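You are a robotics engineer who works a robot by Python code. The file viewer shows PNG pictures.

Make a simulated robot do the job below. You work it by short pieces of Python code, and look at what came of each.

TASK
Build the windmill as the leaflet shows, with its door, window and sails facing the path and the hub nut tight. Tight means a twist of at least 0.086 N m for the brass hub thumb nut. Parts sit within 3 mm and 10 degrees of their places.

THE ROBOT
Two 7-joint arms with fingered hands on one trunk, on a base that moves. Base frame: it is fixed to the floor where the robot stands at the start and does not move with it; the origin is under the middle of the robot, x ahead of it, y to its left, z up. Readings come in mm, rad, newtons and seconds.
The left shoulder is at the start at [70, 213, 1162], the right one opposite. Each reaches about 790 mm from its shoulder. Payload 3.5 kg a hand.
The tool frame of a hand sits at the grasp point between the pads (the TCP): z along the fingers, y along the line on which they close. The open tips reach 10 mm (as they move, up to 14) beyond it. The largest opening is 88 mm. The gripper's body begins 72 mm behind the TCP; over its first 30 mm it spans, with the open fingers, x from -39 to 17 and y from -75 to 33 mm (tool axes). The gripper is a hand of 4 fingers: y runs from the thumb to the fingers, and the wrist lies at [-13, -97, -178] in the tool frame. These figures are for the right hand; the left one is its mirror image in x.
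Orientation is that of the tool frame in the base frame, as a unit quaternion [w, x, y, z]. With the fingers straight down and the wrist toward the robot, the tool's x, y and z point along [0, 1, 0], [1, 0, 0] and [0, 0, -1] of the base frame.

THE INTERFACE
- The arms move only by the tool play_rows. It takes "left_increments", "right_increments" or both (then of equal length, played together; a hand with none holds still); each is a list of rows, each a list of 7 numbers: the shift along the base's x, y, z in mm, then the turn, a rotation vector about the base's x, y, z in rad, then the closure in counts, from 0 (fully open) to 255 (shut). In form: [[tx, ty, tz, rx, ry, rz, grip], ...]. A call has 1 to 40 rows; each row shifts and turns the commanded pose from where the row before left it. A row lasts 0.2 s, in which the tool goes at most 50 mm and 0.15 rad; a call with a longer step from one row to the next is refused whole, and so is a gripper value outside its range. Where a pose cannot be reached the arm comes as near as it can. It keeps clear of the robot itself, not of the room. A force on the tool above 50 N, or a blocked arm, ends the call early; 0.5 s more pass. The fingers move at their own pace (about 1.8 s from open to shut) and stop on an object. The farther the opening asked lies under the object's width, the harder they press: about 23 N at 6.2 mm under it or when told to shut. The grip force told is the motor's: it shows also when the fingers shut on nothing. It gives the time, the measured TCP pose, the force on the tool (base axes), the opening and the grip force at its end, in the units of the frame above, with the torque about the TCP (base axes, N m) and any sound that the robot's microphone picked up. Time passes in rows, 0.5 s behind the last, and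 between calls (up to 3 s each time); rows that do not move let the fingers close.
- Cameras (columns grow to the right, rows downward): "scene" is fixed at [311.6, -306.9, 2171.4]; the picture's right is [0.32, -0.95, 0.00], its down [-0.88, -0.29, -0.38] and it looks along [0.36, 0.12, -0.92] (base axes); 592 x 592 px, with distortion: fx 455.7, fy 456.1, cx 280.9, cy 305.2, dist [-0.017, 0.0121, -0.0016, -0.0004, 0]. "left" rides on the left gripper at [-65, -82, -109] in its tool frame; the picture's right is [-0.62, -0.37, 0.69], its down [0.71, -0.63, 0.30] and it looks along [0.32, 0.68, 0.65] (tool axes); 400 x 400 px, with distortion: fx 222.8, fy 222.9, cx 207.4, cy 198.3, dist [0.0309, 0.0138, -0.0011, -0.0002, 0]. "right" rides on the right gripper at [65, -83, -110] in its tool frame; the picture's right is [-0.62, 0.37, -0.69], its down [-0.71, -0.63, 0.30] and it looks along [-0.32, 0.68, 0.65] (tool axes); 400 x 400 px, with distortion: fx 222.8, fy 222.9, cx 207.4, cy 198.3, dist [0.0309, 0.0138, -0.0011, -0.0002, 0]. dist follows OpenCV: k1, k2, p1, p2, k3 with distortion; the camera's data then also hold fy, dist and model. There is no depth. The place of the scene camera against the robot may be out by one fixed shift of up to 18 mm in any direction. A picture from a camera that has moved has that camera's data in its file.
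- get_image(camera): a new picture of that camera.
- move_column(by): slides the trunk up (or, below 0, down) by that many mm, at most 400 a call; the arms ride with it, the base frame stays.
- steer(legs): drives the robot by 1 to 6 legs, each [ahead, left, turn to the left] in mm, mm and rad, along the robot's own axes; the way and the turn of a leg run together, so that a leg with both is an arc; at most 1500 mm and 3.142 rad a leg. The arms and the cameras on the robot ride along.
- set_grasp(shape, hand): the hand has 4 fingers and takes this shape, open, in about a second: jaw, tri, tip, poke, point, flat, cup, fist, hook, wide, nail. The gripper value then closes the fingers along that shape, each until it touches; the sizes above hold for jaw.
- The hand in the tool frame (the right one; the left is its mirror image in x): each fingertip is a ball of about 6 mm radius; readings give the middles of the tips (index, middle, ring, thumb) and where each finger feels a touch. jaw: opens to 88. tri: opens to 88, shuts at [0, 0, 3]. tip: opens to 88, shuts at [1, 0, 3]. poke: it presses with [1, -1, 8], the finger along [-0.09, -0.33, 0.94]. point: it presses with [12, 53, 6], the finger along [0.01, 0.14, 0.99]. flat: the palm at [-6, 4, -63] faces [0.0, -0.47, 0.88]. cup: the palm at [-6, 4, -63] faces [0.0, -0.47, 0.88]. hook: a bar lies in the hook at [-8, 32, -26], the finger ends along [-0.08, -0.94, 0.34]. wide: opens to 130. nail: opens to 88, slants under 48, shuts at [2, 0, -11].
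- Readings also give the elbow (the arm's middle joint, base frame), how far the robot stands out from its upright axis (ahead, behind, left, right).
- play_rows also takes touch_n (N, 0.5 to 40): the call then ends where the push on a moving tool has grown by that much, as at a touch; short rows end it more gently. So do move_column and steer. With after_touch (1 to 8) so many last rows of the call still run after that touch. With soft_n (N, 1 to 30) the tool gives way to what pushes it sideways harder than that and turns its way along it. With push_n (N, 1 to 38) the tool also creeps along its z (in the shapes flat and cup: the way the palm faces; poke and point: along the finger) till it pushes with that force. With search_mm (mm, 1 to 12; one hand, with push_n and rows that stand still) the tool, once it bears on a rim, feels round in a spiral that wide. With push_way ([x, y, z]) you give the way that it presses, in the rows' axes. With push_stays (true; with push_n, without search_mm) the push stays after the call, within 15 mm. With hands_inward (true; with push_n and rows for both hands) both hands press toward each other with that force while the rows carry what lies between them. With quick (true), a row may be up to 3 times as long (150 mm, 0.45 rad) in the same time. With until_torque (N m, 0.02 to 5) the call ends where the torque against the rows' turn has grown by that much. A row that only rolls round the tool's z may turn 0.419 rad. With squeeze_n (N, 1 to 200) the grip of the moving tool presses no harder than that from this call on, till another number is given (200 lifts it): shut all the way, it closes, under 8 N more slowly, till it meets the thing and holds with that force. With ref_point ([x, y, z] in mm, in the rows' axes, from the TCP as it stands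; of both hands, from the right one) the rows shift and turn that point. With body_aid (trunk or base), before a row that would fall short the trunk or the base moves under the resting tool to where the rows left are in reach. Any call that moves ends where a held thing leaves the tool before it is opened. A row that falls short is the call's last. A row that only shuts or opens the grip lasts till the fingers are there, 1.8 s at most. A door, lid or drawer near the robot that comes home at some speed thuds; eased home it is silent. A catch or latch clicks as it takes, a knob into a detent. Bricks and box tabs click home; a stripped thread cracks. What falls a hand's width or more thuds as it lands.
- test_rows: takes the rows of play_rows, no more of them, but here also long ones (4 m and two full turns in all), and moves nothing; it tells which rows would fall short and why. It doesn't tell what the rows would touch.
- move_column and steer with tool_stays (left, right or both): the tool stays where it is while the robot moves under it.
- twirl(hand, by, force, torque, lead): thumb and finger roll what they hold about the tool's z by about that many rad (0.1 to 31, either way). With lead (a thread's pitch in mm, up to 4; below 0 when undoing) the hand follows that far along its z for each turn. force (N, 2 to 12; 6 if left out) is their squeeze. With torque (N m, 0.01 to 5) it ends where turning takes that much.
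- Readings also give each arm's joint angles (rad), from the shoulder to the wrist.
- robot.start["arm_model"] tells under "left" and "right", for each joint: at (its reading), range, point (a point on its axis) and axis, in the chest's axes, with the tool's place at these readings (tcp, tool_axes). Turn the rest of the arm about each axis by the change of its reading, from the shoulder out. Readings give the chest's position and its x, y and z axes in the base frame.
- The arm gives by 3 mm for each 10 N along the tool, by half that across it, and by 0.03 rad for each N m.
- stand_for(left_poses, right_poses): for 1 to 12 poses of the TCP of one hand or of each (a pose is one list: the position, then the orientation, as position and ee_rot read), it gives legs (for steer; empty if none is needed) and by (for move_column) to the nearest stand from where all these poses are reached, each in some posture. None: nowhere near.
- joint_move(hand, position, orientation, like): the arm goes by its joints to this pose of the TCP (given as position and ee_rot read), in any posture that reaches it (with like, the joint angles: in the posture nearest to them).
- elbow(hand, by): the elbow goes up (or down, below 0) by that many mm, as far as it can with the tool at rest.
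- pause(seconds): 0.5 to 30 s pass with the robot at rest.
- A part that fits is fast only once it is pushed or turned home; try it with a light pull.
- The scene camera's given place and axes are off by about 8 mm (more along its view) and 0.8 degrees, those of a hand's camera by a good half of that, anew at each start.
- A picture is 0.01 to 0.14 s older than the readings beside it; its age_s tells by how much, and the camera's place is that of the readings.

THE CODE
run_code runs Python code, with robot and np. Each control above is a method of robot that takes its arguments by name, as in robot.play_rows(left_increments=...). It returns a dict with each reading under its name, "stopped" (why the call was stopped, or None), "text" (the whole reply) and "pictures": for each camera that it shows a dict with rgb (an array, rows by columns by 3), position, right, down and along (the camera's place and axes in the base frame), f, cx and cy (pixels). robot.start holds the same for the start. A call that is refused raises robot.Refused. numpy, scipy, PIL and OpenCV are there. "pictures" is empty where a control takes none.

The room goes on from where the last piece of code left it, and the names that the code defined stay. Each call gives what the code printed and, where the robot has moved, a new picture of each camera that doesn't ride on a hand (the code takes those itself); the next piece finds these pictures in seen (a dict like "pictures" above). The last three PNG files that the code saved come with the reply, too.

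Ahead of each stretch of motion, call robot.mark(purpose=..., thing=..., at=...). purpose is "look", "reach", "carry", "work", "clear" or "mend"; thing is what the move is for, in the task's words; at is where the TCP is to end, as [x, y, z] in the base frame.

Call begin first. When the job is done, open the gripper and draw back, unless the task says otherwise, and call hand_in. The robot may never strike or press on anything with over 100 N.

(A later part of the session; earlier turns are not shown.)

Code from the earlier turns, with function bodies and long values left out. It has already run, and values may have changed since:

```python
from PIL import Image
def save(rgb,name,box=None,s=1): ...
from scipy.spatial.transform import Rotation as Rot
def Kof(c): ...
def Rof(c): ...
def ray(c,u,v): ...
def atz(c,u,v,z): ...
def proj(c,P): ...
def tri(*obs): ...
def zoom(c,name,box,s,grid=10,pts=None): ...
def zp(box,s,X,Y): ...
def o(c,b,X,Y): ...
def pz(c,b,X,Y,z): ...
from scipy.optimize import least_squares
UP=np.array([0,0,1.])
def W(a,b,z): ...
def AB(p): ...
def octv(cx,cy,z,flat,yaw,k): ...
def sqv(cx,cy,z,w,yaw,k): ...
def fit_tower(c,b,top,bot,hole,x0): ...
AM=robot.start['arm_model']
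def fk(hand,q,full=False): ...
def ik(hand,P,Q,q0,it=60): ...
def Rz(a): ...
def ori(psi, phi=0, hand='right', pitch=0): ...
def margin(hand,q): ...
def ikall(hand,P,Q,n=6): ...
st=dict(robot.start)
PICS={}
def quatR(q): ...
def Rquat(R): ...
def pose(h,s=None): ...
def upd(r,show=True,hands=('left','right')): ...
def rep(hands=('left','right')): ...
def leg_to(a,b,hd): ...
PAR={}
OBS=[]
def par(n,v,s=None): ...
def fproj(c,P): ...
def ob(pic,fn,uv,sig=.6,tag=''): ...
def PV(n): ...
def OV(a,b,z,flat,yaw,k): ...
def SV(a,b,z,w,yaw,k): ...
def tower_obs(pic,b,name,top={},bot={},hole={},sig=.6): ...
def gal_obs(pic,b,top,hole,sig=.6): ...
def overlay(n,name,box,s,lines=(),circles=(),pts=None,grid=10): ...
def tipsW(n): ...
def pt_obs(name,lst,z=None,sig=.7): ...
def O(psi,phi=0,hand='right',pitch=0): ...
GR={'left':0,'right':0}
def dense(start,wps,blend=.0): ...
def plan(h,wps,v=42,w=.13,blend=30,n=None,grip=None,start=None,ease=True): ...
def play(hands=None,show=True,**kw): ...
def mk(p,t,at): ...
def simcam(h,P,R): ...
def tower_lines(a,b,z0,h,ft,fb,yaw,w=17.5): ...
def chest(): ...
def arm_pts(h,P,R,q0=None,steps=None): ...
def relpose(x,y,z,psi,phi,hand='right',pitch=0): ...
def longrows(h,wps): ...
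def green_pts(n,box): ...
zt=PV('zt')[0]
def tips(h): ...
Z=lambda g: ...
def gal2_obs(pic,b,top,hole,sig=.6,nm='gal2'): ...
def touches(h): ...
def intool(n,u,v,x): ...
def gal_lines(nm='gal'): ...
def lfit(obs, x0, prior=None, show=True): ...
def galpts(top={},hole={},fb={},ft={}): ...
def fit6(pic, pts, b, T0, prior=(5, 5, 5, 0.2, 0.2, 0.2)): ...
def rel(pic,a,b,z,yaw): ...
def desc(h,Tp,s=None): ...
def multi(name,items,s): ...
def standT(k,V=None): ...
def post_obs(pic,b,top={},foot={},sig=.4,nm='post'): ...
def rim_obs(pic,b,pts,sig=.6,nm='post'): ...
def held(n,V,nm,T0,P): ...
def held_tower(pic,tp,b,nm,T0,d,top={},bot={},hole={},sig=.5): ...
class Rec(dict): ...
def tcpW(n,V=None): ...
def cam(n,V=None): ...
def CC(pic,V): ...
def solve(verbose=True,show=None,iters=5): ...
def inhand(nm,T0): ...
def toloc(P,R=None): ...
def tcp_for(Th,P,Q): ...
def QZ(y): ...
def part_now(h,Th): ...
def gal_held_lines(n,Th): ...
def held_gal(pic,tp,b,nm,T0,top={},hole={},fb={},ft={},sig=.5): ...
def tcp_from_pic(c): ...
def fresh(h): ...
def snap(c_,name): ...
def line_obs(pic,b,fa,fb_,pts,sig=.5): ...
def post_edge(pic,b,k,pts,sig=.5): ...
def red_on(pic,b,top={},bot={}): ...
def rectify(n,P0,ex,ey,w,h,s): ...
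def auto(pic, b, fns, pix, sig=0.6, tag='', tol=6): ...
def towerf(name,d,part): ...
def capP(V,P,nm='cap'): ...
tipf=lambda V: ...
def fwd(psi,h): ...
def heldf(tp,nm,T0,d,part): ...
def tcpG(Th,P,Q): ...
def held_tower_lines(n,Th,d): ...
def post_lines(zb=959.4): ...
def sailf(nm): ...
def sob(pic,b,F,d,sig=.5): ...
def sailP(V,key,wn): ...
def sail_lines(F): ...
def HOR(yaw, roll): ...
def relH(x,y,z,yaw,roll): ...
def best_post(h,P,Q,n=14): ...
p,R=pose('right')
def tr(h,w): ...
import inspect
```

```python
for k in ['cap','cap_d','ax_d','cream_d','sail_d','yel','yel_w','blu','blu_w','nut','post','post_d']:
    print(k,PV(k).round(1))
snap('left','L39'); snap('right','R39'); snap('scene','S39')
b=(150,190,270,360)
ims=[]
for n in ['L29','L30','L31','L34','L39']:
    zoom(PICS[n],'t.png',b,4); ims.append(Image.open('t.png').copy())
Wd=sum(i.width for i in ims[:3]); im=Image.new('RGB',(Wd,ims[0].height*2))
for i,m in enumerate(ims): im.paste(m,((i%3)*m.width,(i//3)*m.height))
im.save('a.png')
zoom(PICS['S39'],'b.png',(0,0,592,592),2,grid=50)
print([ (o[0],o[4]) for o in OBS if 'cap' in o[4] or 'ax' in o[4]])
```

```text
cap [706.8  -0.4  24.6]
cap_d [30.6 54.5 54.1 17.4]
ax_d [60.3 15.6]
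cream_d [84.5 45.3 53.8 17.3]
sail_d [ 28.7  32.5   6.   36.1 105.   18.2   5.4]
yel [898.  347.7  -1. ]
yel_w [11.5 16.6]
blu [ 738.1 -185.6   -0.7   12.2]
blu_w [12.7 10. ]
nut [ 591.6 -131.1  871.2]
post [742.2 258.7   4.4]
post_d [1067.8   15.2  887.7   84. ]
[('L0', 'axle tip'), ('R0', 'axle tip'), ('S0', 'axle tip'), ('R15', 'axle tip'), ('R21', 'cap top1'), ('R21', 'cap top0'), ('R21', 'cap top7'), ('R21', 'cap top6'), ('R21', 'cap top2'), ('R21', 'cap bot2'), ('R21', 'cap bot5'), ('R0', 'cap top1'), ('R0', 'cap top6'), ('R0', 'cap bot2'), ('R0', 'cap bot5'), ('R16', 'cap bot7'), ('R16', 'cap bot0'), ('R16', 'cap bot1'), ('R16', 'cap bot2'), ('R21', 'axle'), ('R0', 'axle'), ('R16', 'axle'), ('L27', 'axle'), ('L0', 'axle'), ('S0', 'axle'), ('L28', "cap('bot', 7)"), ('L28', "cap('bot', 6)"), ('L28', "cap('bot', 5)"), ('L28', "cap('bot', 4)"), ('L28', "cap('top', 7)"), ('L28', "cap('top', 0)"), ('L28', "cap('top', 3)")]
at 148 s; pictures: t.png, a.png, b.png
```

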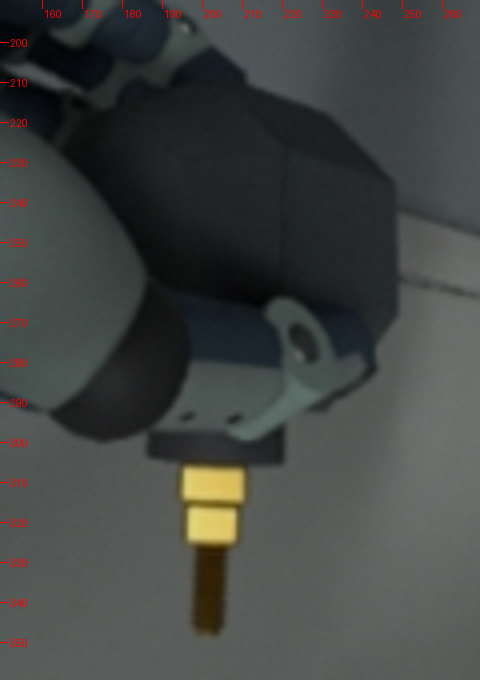

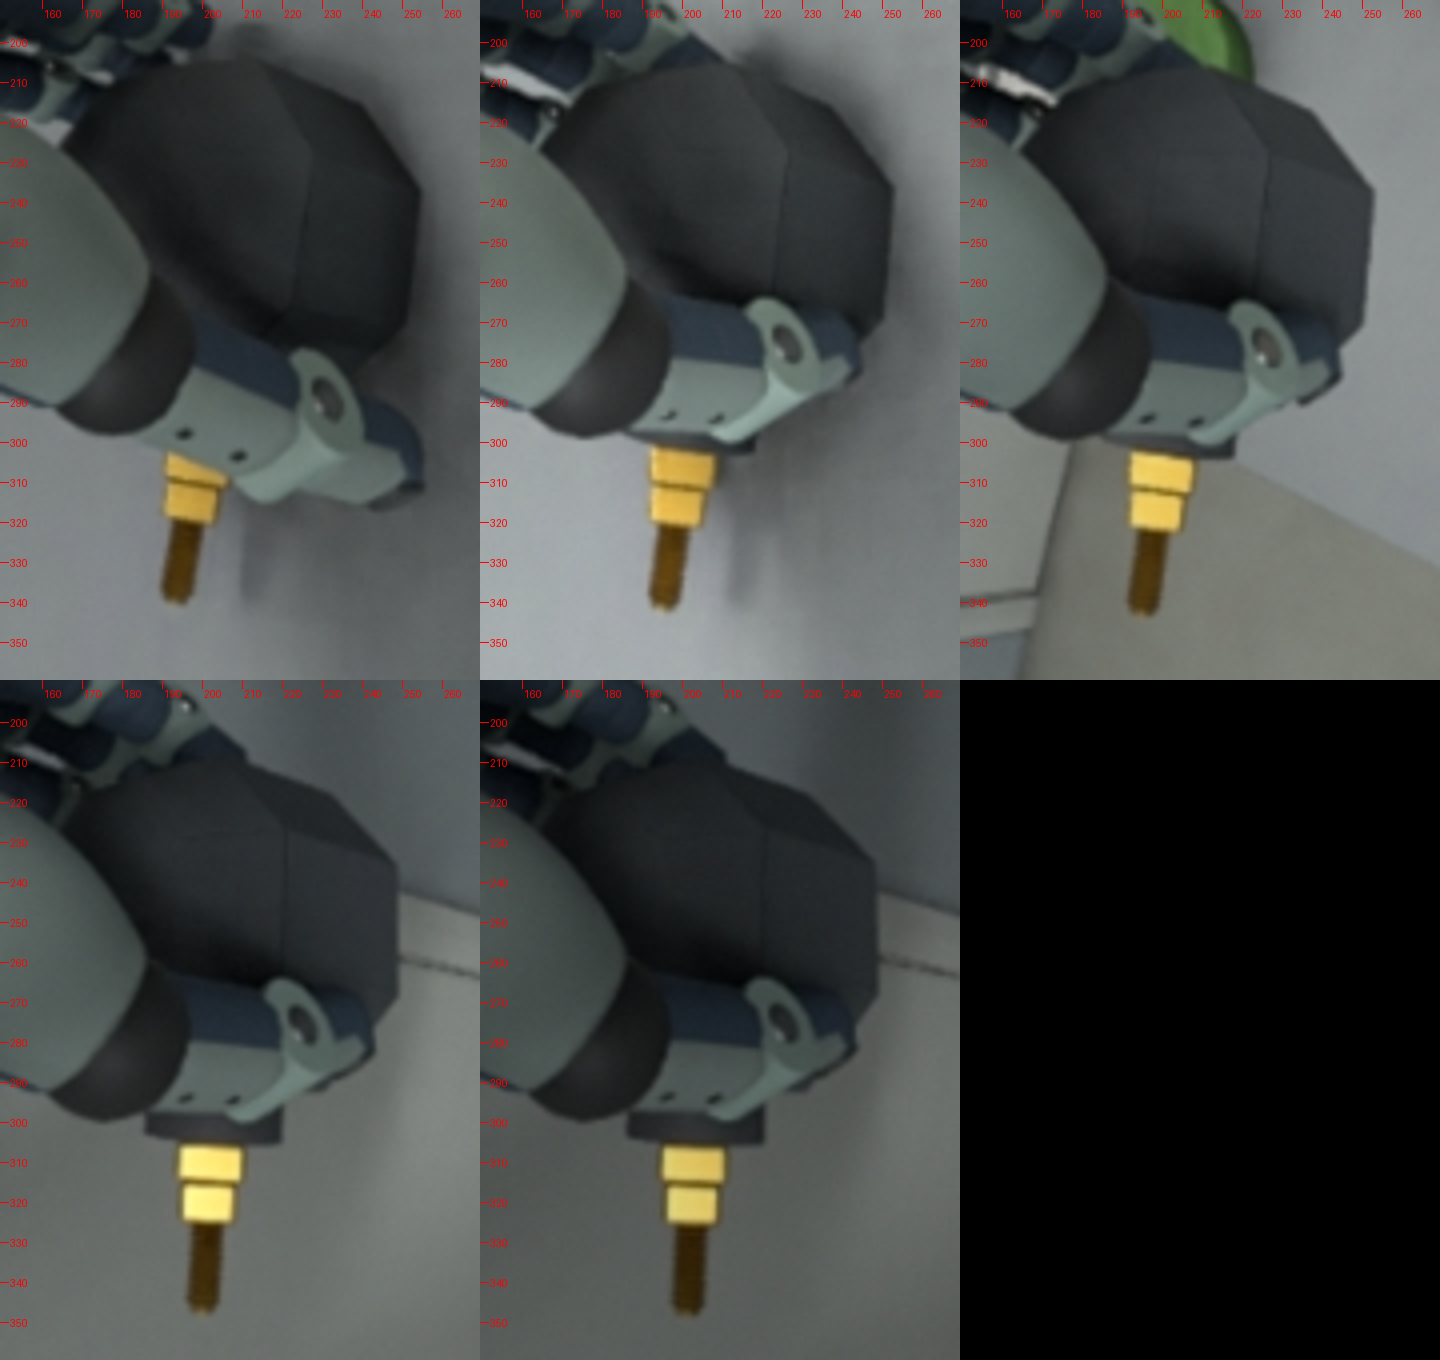

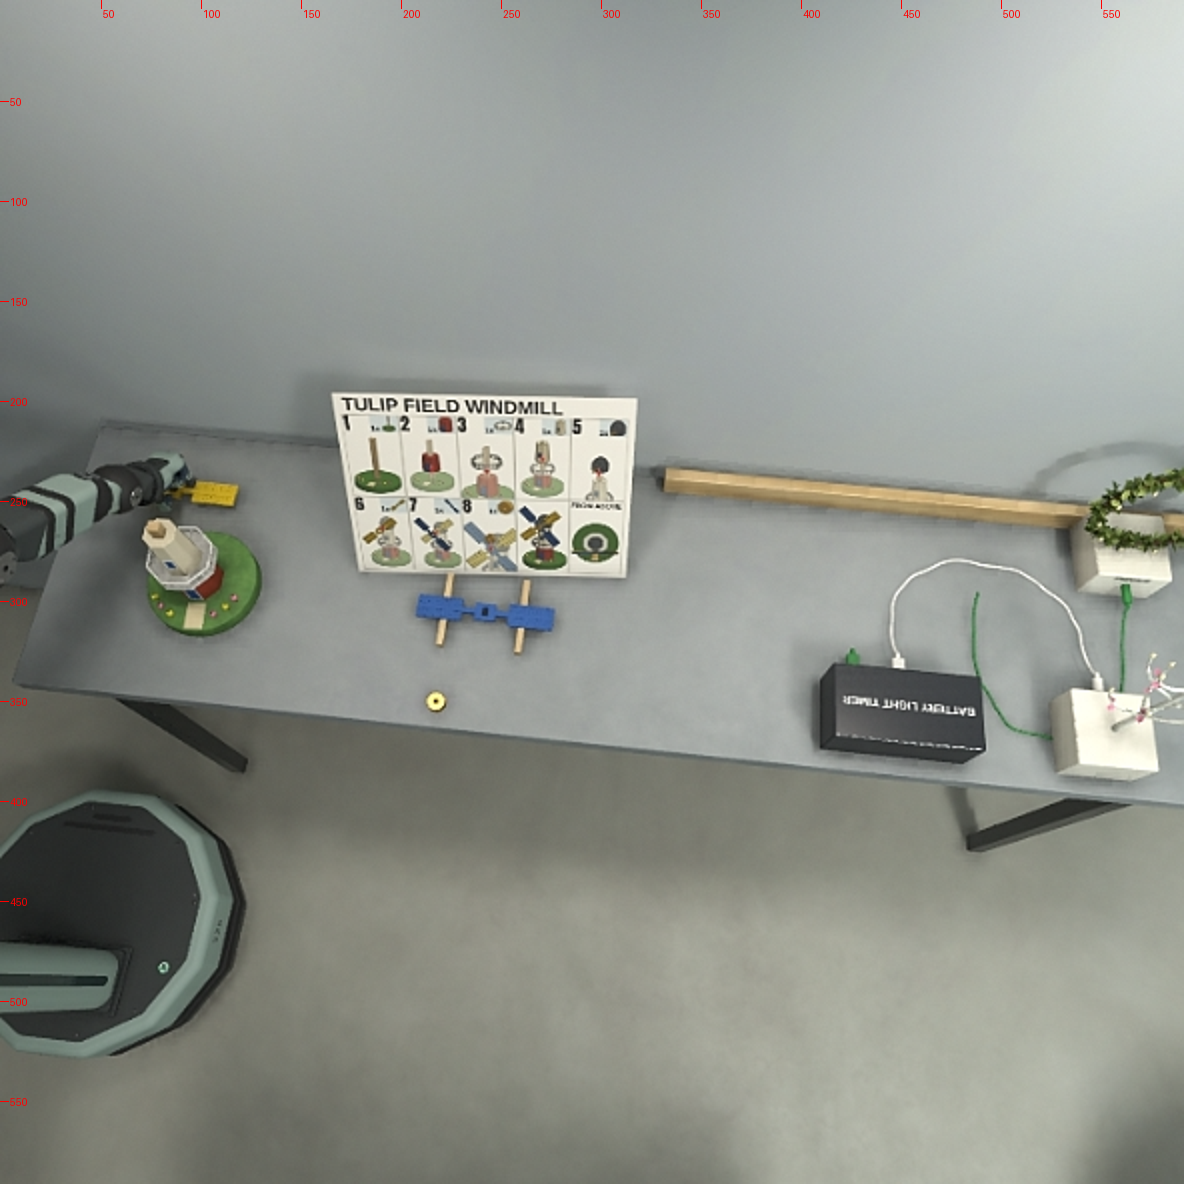

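```python
def enh(n,file,box,s,lo=None,hi=None,g=1.):
    c=dict(PICS[n]); a=np.asarray(c['rgb']).astype(float); sub=a[box[1]:box[3],box[0]:box[2]]
    lo=np.percentile(sub,1) if lo is None else lo; hi=np.percentile(sub,90) if hi is None else hi
    c['rgb']=(np.clip((a-lo)/(hi-lo),0,1)**g*255); zoom(c,file,box,s)
bC=(160,195,265,355)
enh('L30','a.png',bC,8,20,110,.8); enh('L39','b.png',bC,8,20,100,.8)
# model on L30 (cap on table)
a,b_,y=PV('cap'); h,ft,fb,w=PV('cap_d')
c=cam('L30')
for k in range(8):
    for z,f in ((h,ft),(0,fb)):
        P=W(a,b_,zt)+QZ(y)@octv(0,0,z,f,0,k); uv=fproj(c,P); print(k,z.round(0) if z else 0,((uv-bC[:2]+.5)*8).round(0))
P=W(a,b_,zt)+QZ(y)@np.array([-PV('ax_d')[0],0,PV('ax_d')[1]]); print(((fproj(c,P)-bC[:2]+.5)*8).round(0))
```

```text
0 31.0 [271.  82.]
0 0 [481. 168.]
1 31.0 [135. 242.]
1 0 [352. 307.]
2 31.0 [ 84. 472.]
2 0 [314. 514.]
3 31.0 [149. 678.]
3 0 [391. 699.]
4 31.0 [323. 733.]
4 0 [566. 750.]
5 31.0 [507. 553.]
5 0 [737. 595.]
6 31.0 [554. 256.]
6 0 [768. 335.]
7 31.0 [441.  71.]
7 0 [650. 165.]
[ 284. 1138.]
at 148 s; pictures: a.png, b.png
```

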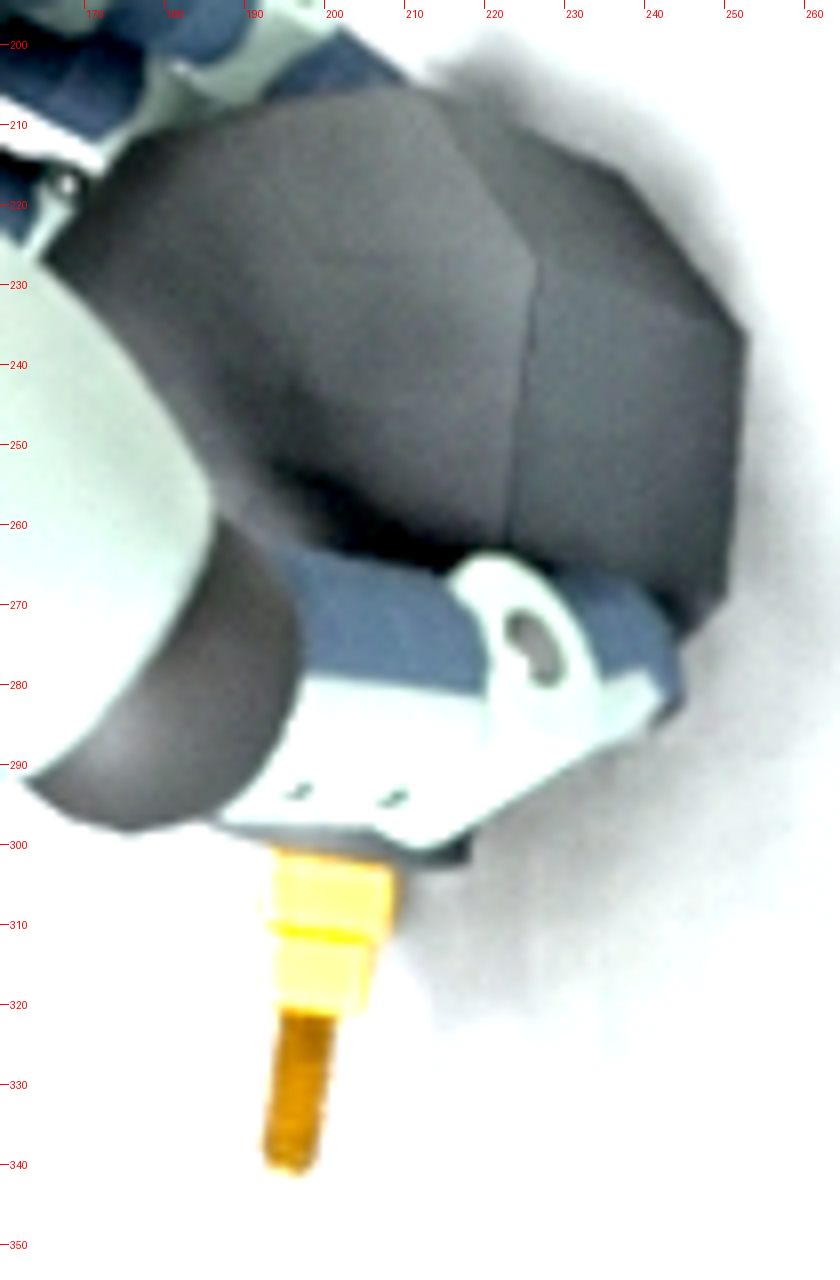

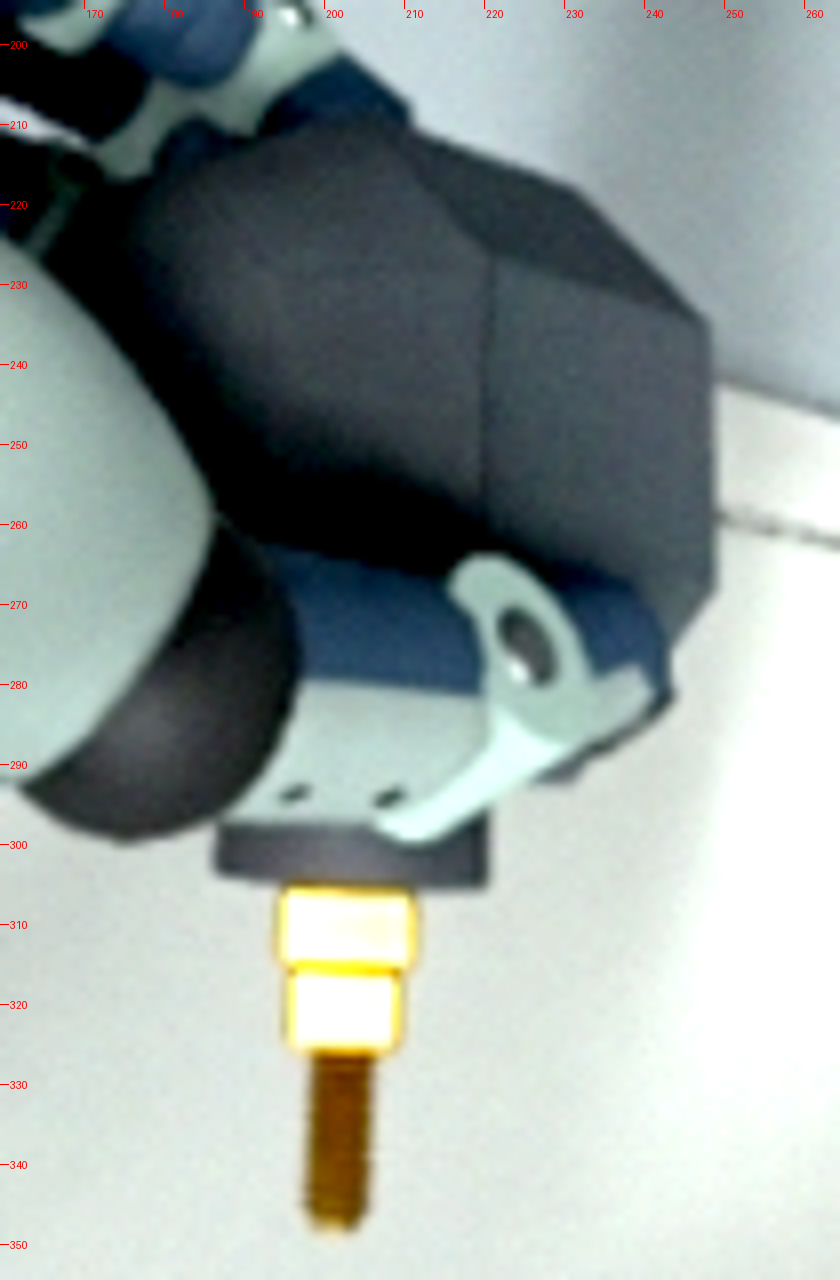

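```python
enh('L29','a.png',bC,8,20,110,.8)
c=cam('L29'); a,b_,y=PV('cap')
for k in (5,6,7):
    for z,f in ((h,ft),(0,fb)):
        P=W(a,b_,zt)+QZ(y)@octv(0,0,z,f,0,k); uv=fproj(c,P); print(k,z.round(0) if z else 0,((uv-bC[:2]+.5)*8).round(0))
for x in (-60.3,-48,-42,-35):
    P=W(a,b_,zt)+QZ(y)@np.array([x,0,PV('ax_d')[1]]); print(x,((fproj(c,P)-bC[:2]+.5)*8).round(0))
bA=(180,290,230,355)
ims=[]
for n in ['L29','L30','L39']:
    zoom(PICS[n],'t.png',bA,10); ims.append(Image.open('t.png').copy())
im=Image.new('RGB',(1500,650))
for i,m in enumerate(ims): im.paste(m,(i*500,0))
im.save('b.png')
import os; os.remove('t.png')
```

```text
5 31.0 [509. 555.]
5 0 [742. 597.]
6 31.0 [556. 252.]
6 0 [773. 333.]
7 31.0 [441.  64.]
7 0 [652. 161.]
-60.3 [ 283. 1149.]
-48 [312. 982.]
-42 [325. 903.]
-35 [340. 814.]
at 148 s; pictures: a.png, b.png
```

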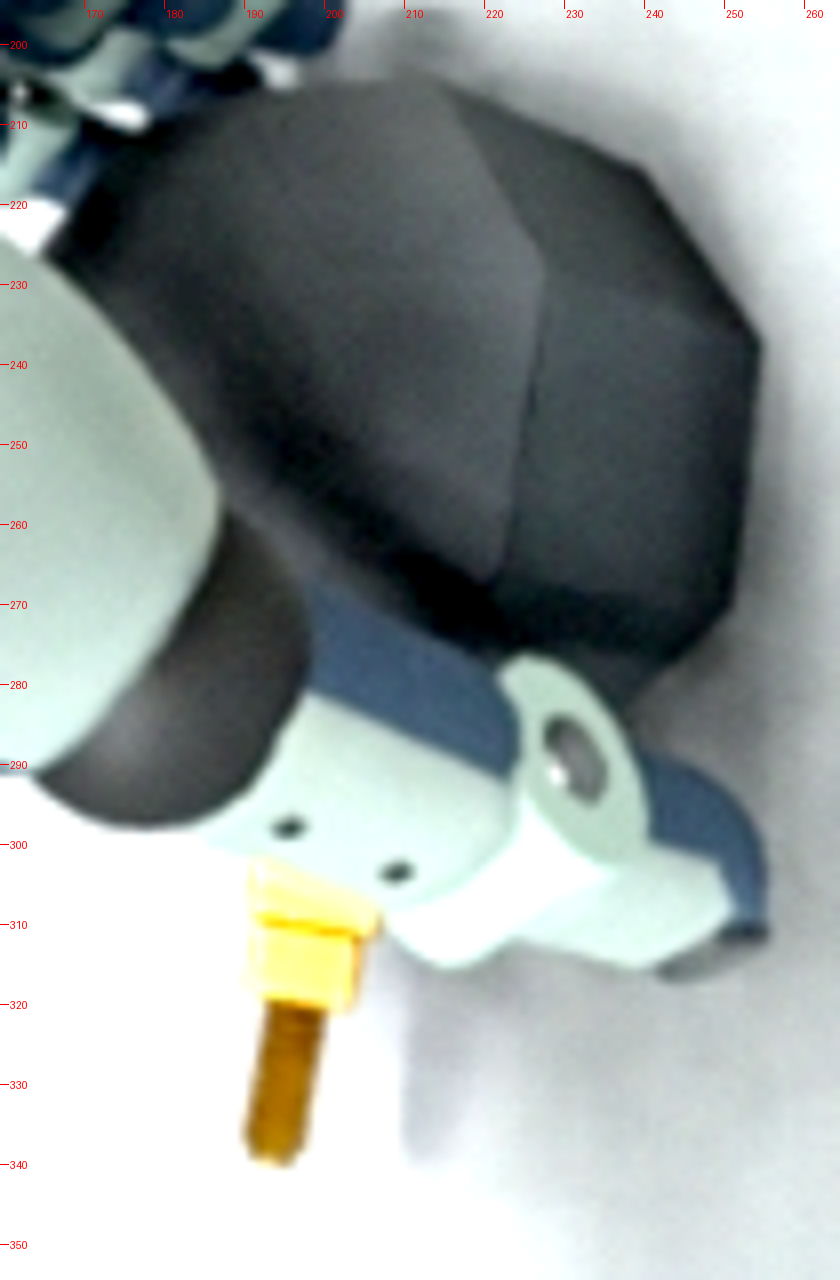

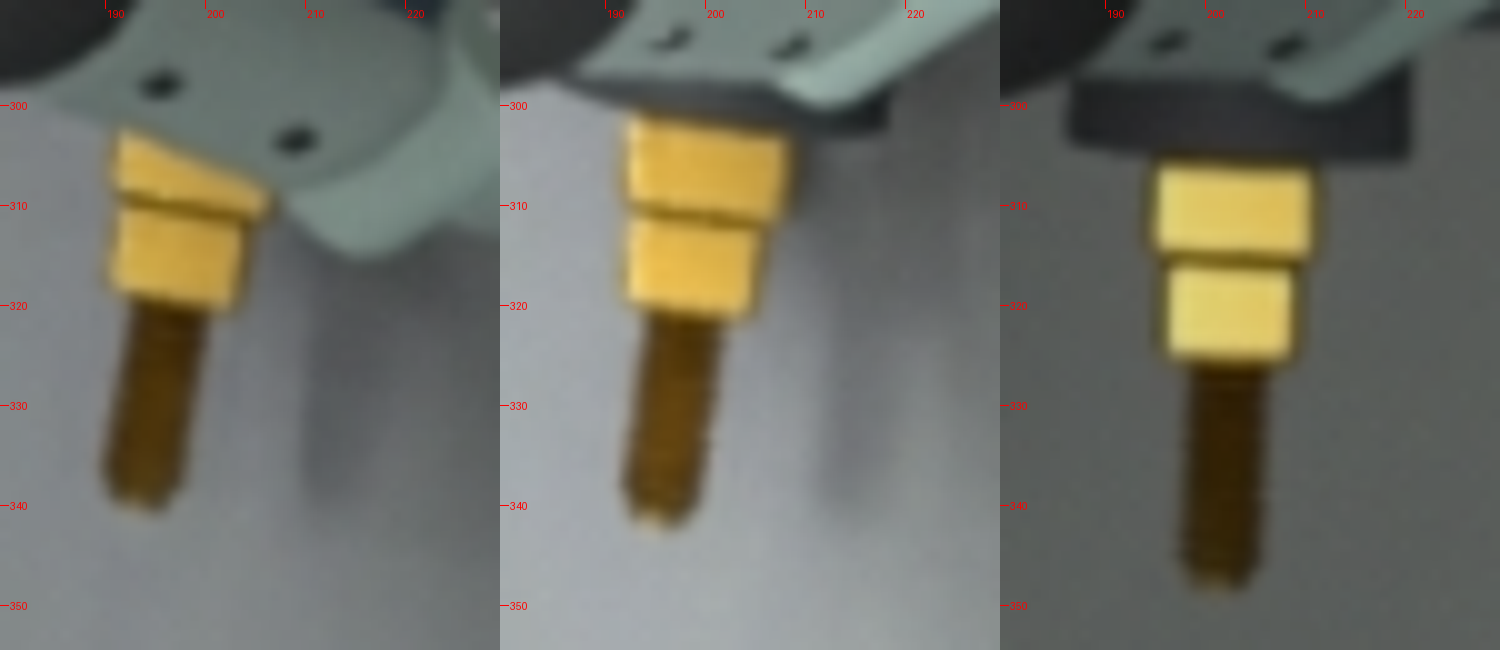

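```python
B8=(bC,8); B10=(bA,10)
D={'L29':dict(top6=(545,250),bot6=(762,342),bot5=(734,603),bot7=(643,168),tip=(138,512),k2l=(112,293),k2r=(235,312),k1l=(112,195),k1r=(268,218)),
   'L30':dict(top6=(536,258),bot6=(748,335),bot5=(727,598),bot7=(622,173),tip=(158,527),k2l=(125,310),k2r=(252,319),k1l=(125,205),k1r=(284,221)),
   'L39':dict(top6=(493,250),bot6=(710,325),bot5=(717,588),bot7=(577,190),tip=(217,588),k2l=(167,357),k2r=(292,361),k1l=(155,252),k1r=(311,262))}
uUR=np.array([0,-1,1])/np.sqrt(2); uUL=np.array([0,1,1])/np.sqrt(2)   # in the cap frame (y = left as seen from the front/robot)
def capfeat(k,g):
    # g: band h, tip x, axle z, k1 x, k1 w, k1 l, k2 x, k2 w, k2 l, flats
    if k[:3]=='top': return octv(0,0,g[0],g[9],0,int(k[3]))
    if k[:3]=='bot': return octv(0,0,0,g[9],0,int(k[3]))
    if k=='tip': return np.array([-g[1],0,g[2]])
    i=3 if k[1]=='1' else 6; s=1 if k[2]=='l' else -1
    return np.array([-g[i],0,g[2]])+uUR*g[i+2]/2+uUL*s*g[i+1]/2
g0=np.array([30.6,60.3,15.6,42,9.5,14.6,48,7.7,10.7,54.3]); gs=np.array([1,1,1,3,1,1,3,1,1,.3])
a,b_,y=PV('cap')
p,R=tcpW('L30'); TC0=(R.T@(W(a,b_,zt)-p),R.T@QZ(y)); print(TC0[0].round(1))
def capfit(D,inh,show=True):
    tab=[n for n in D if n not in inh]
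    def f(x):
        g=x[:10]; r=[(g-g0)/gs*.4]; j=10
        for n in tab+inh:
            c=cam(n)
            if n in tab:
                q=x[j:j+6]; P0=W(a+q[0],b_+q[1],zt+q[2]); Q=QZ(y+q[3])@Rot.from_rotvec([q[4],q[5],0]).as_matrix(); r.append(q/np.array([3,3,.5,5,.004,.004])*.4)
            else:
                q=x[j:j+6]; p,R=tcpW(n); P0=p+R@(TC0[0]+q[:3]); Q=R@TC0[1]@Rot.from_rotvec(q[3:]).as_matrix(); r.append(q/np.array([5,5,5,.2,.2,.2])*.4)
            j+=6
            for k,uv in D[n].items():
                bb=B8 if k[:3] in('top','bot') else B10
                r.append(fproj(c,P0+Q@capfeat(k,g))-np.array(zp(*bb,*uv)))
        return np.concatenate(r)
    s=least_squares(f,np.r_[g0,np.zeros(6*len(D))]); sd=.4*np.sqrt(np.diag(np.linalg.inv(s.jac.T@s.jac)))
    print('g',s.x[:10].round(1),'sd',sd[:10].round(1),'rms',np.sqrt((s.fun**2).mean()).round(2)); out={}
    for i,n in enumerate(tab+inh):
        q=s.x[10+6*i:16+6*i]; e=sd[10+6*i:16+6*i]
        if n in inh:
            out[n]=(TC0[0]+q[:3],TC0[1]@Rot.from_rotvec(q[3:]).as_matrix()); print(n,out[n][0].round(1),np.degrees(q[3:]).round(1),'sd',e[:3].round(1),np.degrees(e[3:]).round(1),desc('left',out[n],tcpW(n)))
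        else: print(n,q.round(2))
    return s.x[:10],out
gC,TH_=capfit(D,['L39'])
```

```text
[ 6.   0.3 21.3]
g [30.4 60.9 16.1 41.7 10.2 14.5 47.7  8.1 10.7 54.5] sd [0.3 0.3 0.3 0.2 0.2 1.  0.3 0.2 1.  0.2] rms 0.25
L29 [-1.2  0.6  0.1  0.7 -0.   0. ]
L30 [-2.2  0.6  0.3  3.2  0.   0. ]
L39 [11.6 -0.2 21.2] [-0.5 -0.5 10.2] sd [0.4 0.4 0.6] [0.7 0.4 0.5] (array([ 729.4,  887.4, 1119.1]), array([14.9, -0.2, -0.2]))
at 148 s; pictures: none, as the robot has not moved
```

```python
ThC=TH_['L39']
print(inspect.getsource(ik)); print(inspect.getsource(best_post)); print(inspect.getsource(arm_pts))
am=robot.start['arm_model']
for h_ in ('left','right'): print(h_,[np.round(j['range'],2).tolist() for j in (am[h_]['joints'] if isinstance(am[h_],dict) else am[h_])])
for (x,y_) in [(570,60),(600,40),(620,0),(650,0),(600,-40),(650,-60),(680,-100)]:
    w=[relpose(x,y_,1141,38.5,0,'left'),relpose(x,y_,1064,38.5,0,'left')]
    print(x,y_,tr('left',w))
```

```text
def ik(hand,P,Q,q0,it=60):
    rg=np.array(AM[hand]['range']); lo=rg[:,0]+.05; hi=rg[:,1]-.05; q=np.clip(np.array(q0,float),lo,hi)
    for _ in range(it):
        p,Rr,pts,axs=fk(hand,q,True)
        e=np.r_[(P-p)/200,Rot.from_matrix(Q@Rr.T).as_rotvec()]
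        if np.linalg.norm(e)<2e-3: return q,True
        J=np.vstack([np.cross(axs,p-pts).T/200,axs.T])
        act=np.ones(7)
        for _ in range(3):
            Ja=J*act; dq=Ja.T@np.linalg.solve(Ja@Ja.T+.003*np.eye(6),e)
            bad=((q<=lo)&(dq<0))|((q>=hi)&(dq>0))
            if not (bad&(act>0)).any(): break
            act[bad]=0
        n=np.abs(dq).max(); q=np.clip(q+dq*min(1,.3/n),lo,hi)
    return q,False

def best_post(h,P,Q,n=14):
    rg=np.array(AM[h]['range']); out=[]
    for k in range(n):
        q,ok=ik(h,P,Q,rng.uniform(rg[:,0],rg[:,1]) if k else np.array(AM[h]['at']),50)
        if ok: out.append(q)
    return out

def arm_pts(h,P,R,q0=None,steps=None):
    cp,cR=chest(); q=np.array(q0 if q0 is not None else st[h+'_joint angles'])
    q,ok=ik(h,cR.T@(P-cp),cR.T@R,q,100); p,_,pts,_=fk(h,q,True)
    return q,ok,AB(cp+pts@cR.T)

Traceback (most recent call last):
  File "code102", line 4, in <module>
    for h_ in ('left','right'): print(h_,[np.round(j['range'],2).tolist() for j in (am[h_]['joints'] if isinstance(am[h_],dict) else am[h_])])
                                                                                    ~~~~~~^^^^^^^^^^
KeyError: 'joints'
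at 148 s; pictures: none, as the robot has not moved
```

```python
print(np.round(AM['left']['range'],2).tolist()); print(np.round(AM['right']['range'],2).tolist())
for (x,y_) in [(570,60),(600,40),(620,0),(650,0),(600,-40),(650,-60),(680,-100)]:
    w=[relpose(x,y_,1141,38.5,0,'left'),relpose(x,y_,1064,38.5,0,'left')]
    q,ok,pts=arm_pts('left',*w[0]); q2,ok2,pts=arm_pts('left',*w[1],q0=q)
    print(x,y_,tr('left',w),q2.round(2),ok2)
```

```text
[[-1.15, 2.97], [-0.4, 2.57], [-2.57, 2.57], [0.03, 2.51], [-1.47, 1.47], [-2.01, 2.01], [-3.0, 3.0]]
[[-1.15, 2.97], [-0.4, 2.57], [-2.57, 2.57], [0.03, 2.51], [-1.47, 1.47], [-2.01, 2.01], [-3.0, 3.0]]
570 60 ok [ 2.4 -0.2  0.8  1.4  1.2 -0.4  0.4] True
600 40 row 1 (row 1: the arm would meet the robot's body; short by 30.0 mm and 0.017 rad; another posture of the arm reaches the  [ 2.2 -0.2  0.9  1.   1.4 -0.3  0.2] True
620 0 row 1, 2 (row 1: the arm would meet the robot's body; short by 79.0 mm and 0.052 rad; another posture of the arm reaches t [ 2.1 -0.3  0.9  0.7  1.4 -0.3  0.1] False
650 0 row 1, 2 (row 1: the arm would meet the robot's body; short by 97.0 mm and 0.052 rad; another posture of the arm reaches t [ 1.9 -0.3  1.   0.5  1.4 -0.2 -0.1] False
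600 -40 row 1, 2 (row 1: the arm would meet the robot's body; short by 101.0 mm and 0.052 rad; the last pose is in reach with the  [ 2.1 -0.3  1.   0.8  1.4 -0.2  0.2] False
650 -60 row 1, 2 (row 1: the arm would meet the robot's body; short by 151.0 mm and 0.087 rad; no clear posture reaches the last p [ 2.  -0.3  1.2  0.6  1.4  0.1 -0.1] False
680 -100 row 1, 2 (row 1: the arm would meet the robot's body; short by 202.0 mm and 0.105 rad; no clear posture reaches the last p [ 1.4 -0.3  2.5  0.7  0.3  1.6 -1.6] False
at 148 s; pictures: scene
```

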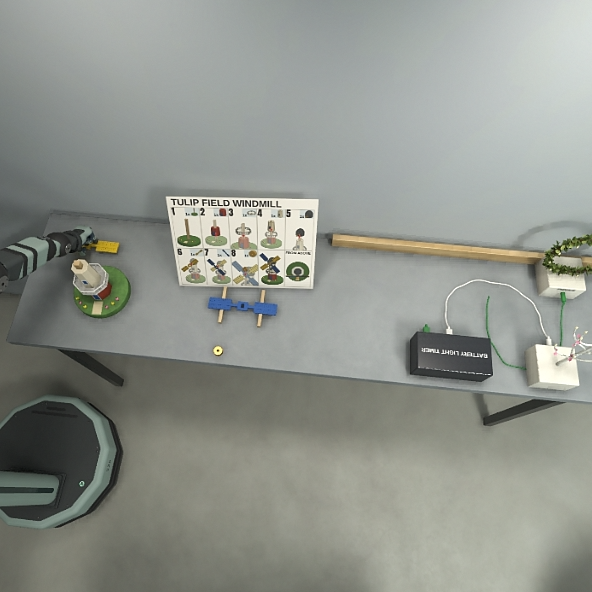

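```python
pR,RR=pose('right')
wR=[(pR+UP*130,RR),relpose(545,-290,1150,0,0)]
print(tr('right',wR)); q,ok,pts=arm_pts('right',*wR[-1]); print(q.round(2),ok,pts.round(0))
# left: cap centred over rel (560,130), cap yaw = post yaw
rx,ry,rh=st['robot x, y, heading']
Pc=np.array([rx,ry,0])+Rz(rh)@np.array([560,130,1112.]); Qc=Rz(rh)@Rz(np.radians(4.4))
PL,RL=tcpG(ThC,Pc,Qc); wL=[(PL,RL)]; print(AB(PL),tr('left',wL+[(PL-UP*70,RL)])); q,ok,pts=arm_pts('left',PL,RL); print(q.round(2),ok,pts.round(0))
print(leg_to(182,128,0),GR)
```

```text
ok
[ 2.9  0.2 -0.1  1.8  0.1 -0.5 -0.3] True [[ 316.  472. 1164.]
 [ 316.  404. 1164.]
 [ 338.  383. 1247.]
 [ 418.  334. 1433.]
 [ 629.  326. 1361.]
 [ 693.  318. 1328.]
 [ 726.  318. 1284.]]
[ 810.5  742.2 1133.2] ok
[ 2.5 -0.1  0.7  1.4  1.2 -0.5  0.3] True [[ 315.  762. 1164.]
 [ 315.  830. 1164.]
 [ 367.  826. 1236.]
 [ 506.  797. 1388.]
 [ 673.  656. 1343.]
 [ 728.  690. 1311.]
 [ 754.  711. 1267.]]
[-62.44639049487939, -490.67112816882695, -0.004107197240737159] {'left': 255, 'right': 255}
at 148 s; pictures: scene
```

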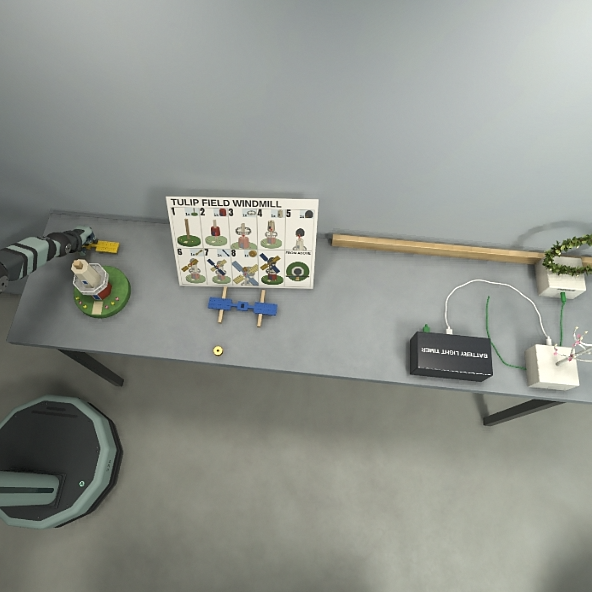

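```python
rr=plan('right',wR,v=36,blend=50); rl=plan('left',wL,n=len(rr))
mk('carry','yellow sail, cap',wR[-1][0])
play(left=rl,right=rr)
print(st.get('left_touch'),st.get('right_touch'))
```

```text
t 150.9 stopped: None | robot [98.0, 657.7, 0.231] [243.4 618.8] chest z 1163.7
  left AB [ 809.5  742.8 1134.8] F [ 1.  -0.2 -1.1] T [0.0, 0.0, 0.02] w 44.2 gf 16.5 q [2.529, -0.047, 0.707, 1.41, 1.189, -0.483, 0.283]
  right AB [ 789.   332.1 1149.4] F [ 0.1  0.3 -0.9] T [0.01, -0.01, -0.01] w 23.1 gf 5.1 q [2.896, 0.236, -0.059, 1.775, 0.106, -0.452, -0.262]
   left_touch [[-2.3, 22.8, 3.6], [8.6, 28.4, 3.0], [23.5, 25.7, 0.4], [0.3, -27.3, 2.2]]
   right_touch [[0.3, 12.5, -7.7], None, None, [-1.1, -15.4, -5.7]]
  >> ['left_touch: [[-2.3, 22.8, 3.6], [8.6, 28.4, 3.0], [23.5, 25.7, 0.4], [0.3, -27.3, 2.2]]', 'right_touch: [[0.3, 12.5, -7.7], -, -, [-1.1, -15.4, -5.7]]', "left joints allow a turn about the tool's z of: [2.967, -0.349]", "right joints allow a turn about the tool's z of: [1.571, -1.396]"]
[[-2.3, 22.8, 3.6], [8.6, 28.4, 3.0], [23.5, 25.7, 0.4], [0.3, -27.3, 2.2]] [[0.3, 12.5, -7.7], None, None, [-1.1, -15.4, -5.7]]
at 151 s; pictures: scene
```

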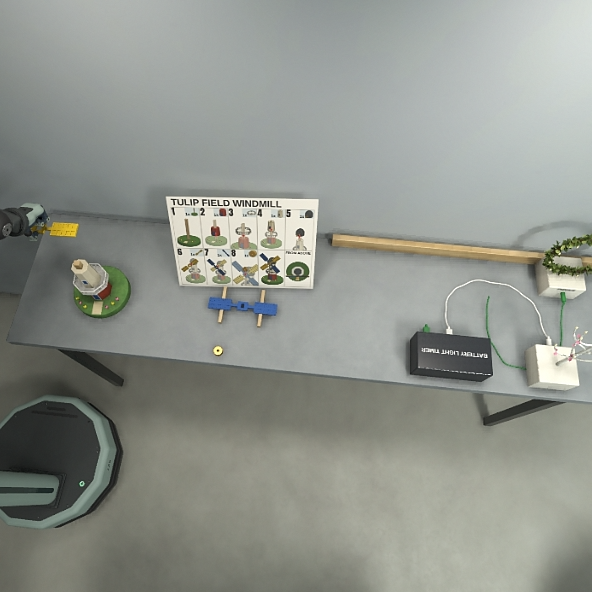

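```python
snap('right','R40'); zoom(PICS['R40'],'a.png',(0,0,400,400),2.5)
```

```text
at 151 s; pictures: a.png
```

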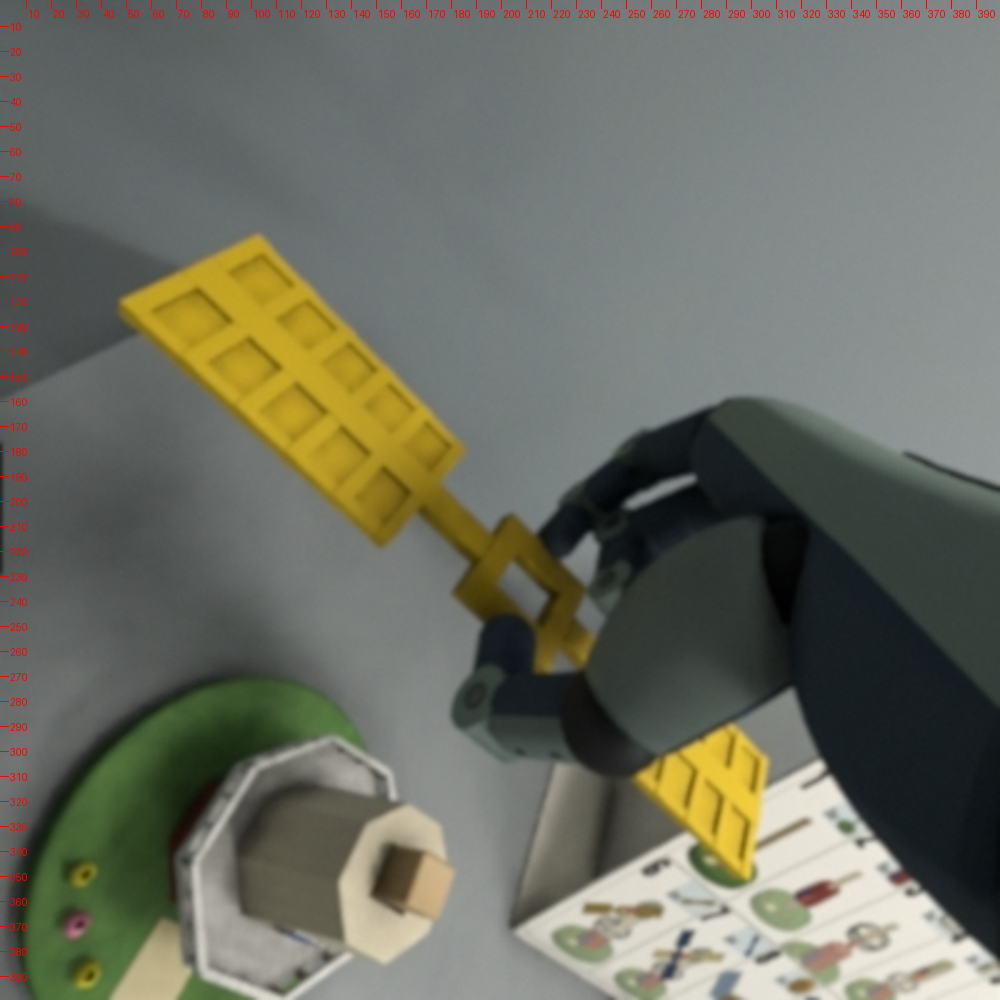

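```python
bS=(30,70,320,370)
zoom(PICS['R38'],'a.png',bS,4); zoom(PICS['R40'],'b.png',bS,4)
F=sailf('yel'); V={n:PAR[n]['v'] for n in PAR}; c=cam('R37')
for k in F: print(k,((fproj(c,F[k](V))-bS[:2]+.5)*4).round(0))
```

```text
('hub', 1, 1) [713. 533.]
('hub', 1, -1) [824. 663.]
('hub', -1, 1) [640. 659.]
('hub', -1, -1) [773. 798.]
('hole', 1, 1) [724. 601.]
('hole', 1, -1) [783. 669.]
('hole', -1, 1) [697. 653.]
('hole', -1, -1) [761. 722.]
('in', 1, 1) [645. 433.]
('in', 1, -1) [888. 718.]
('in', -1, 1) [531. 583.]
('in', -1, -1) [836. 896.]
('out', 1, 1) [321.  52.]
('out', 1, -1) [1069.  930.]
('out', -1, 1) [ 93. 140.]
('out', -1, -1) [1053. 1121.]
at 151 s; pictures: a.png, b.png
```

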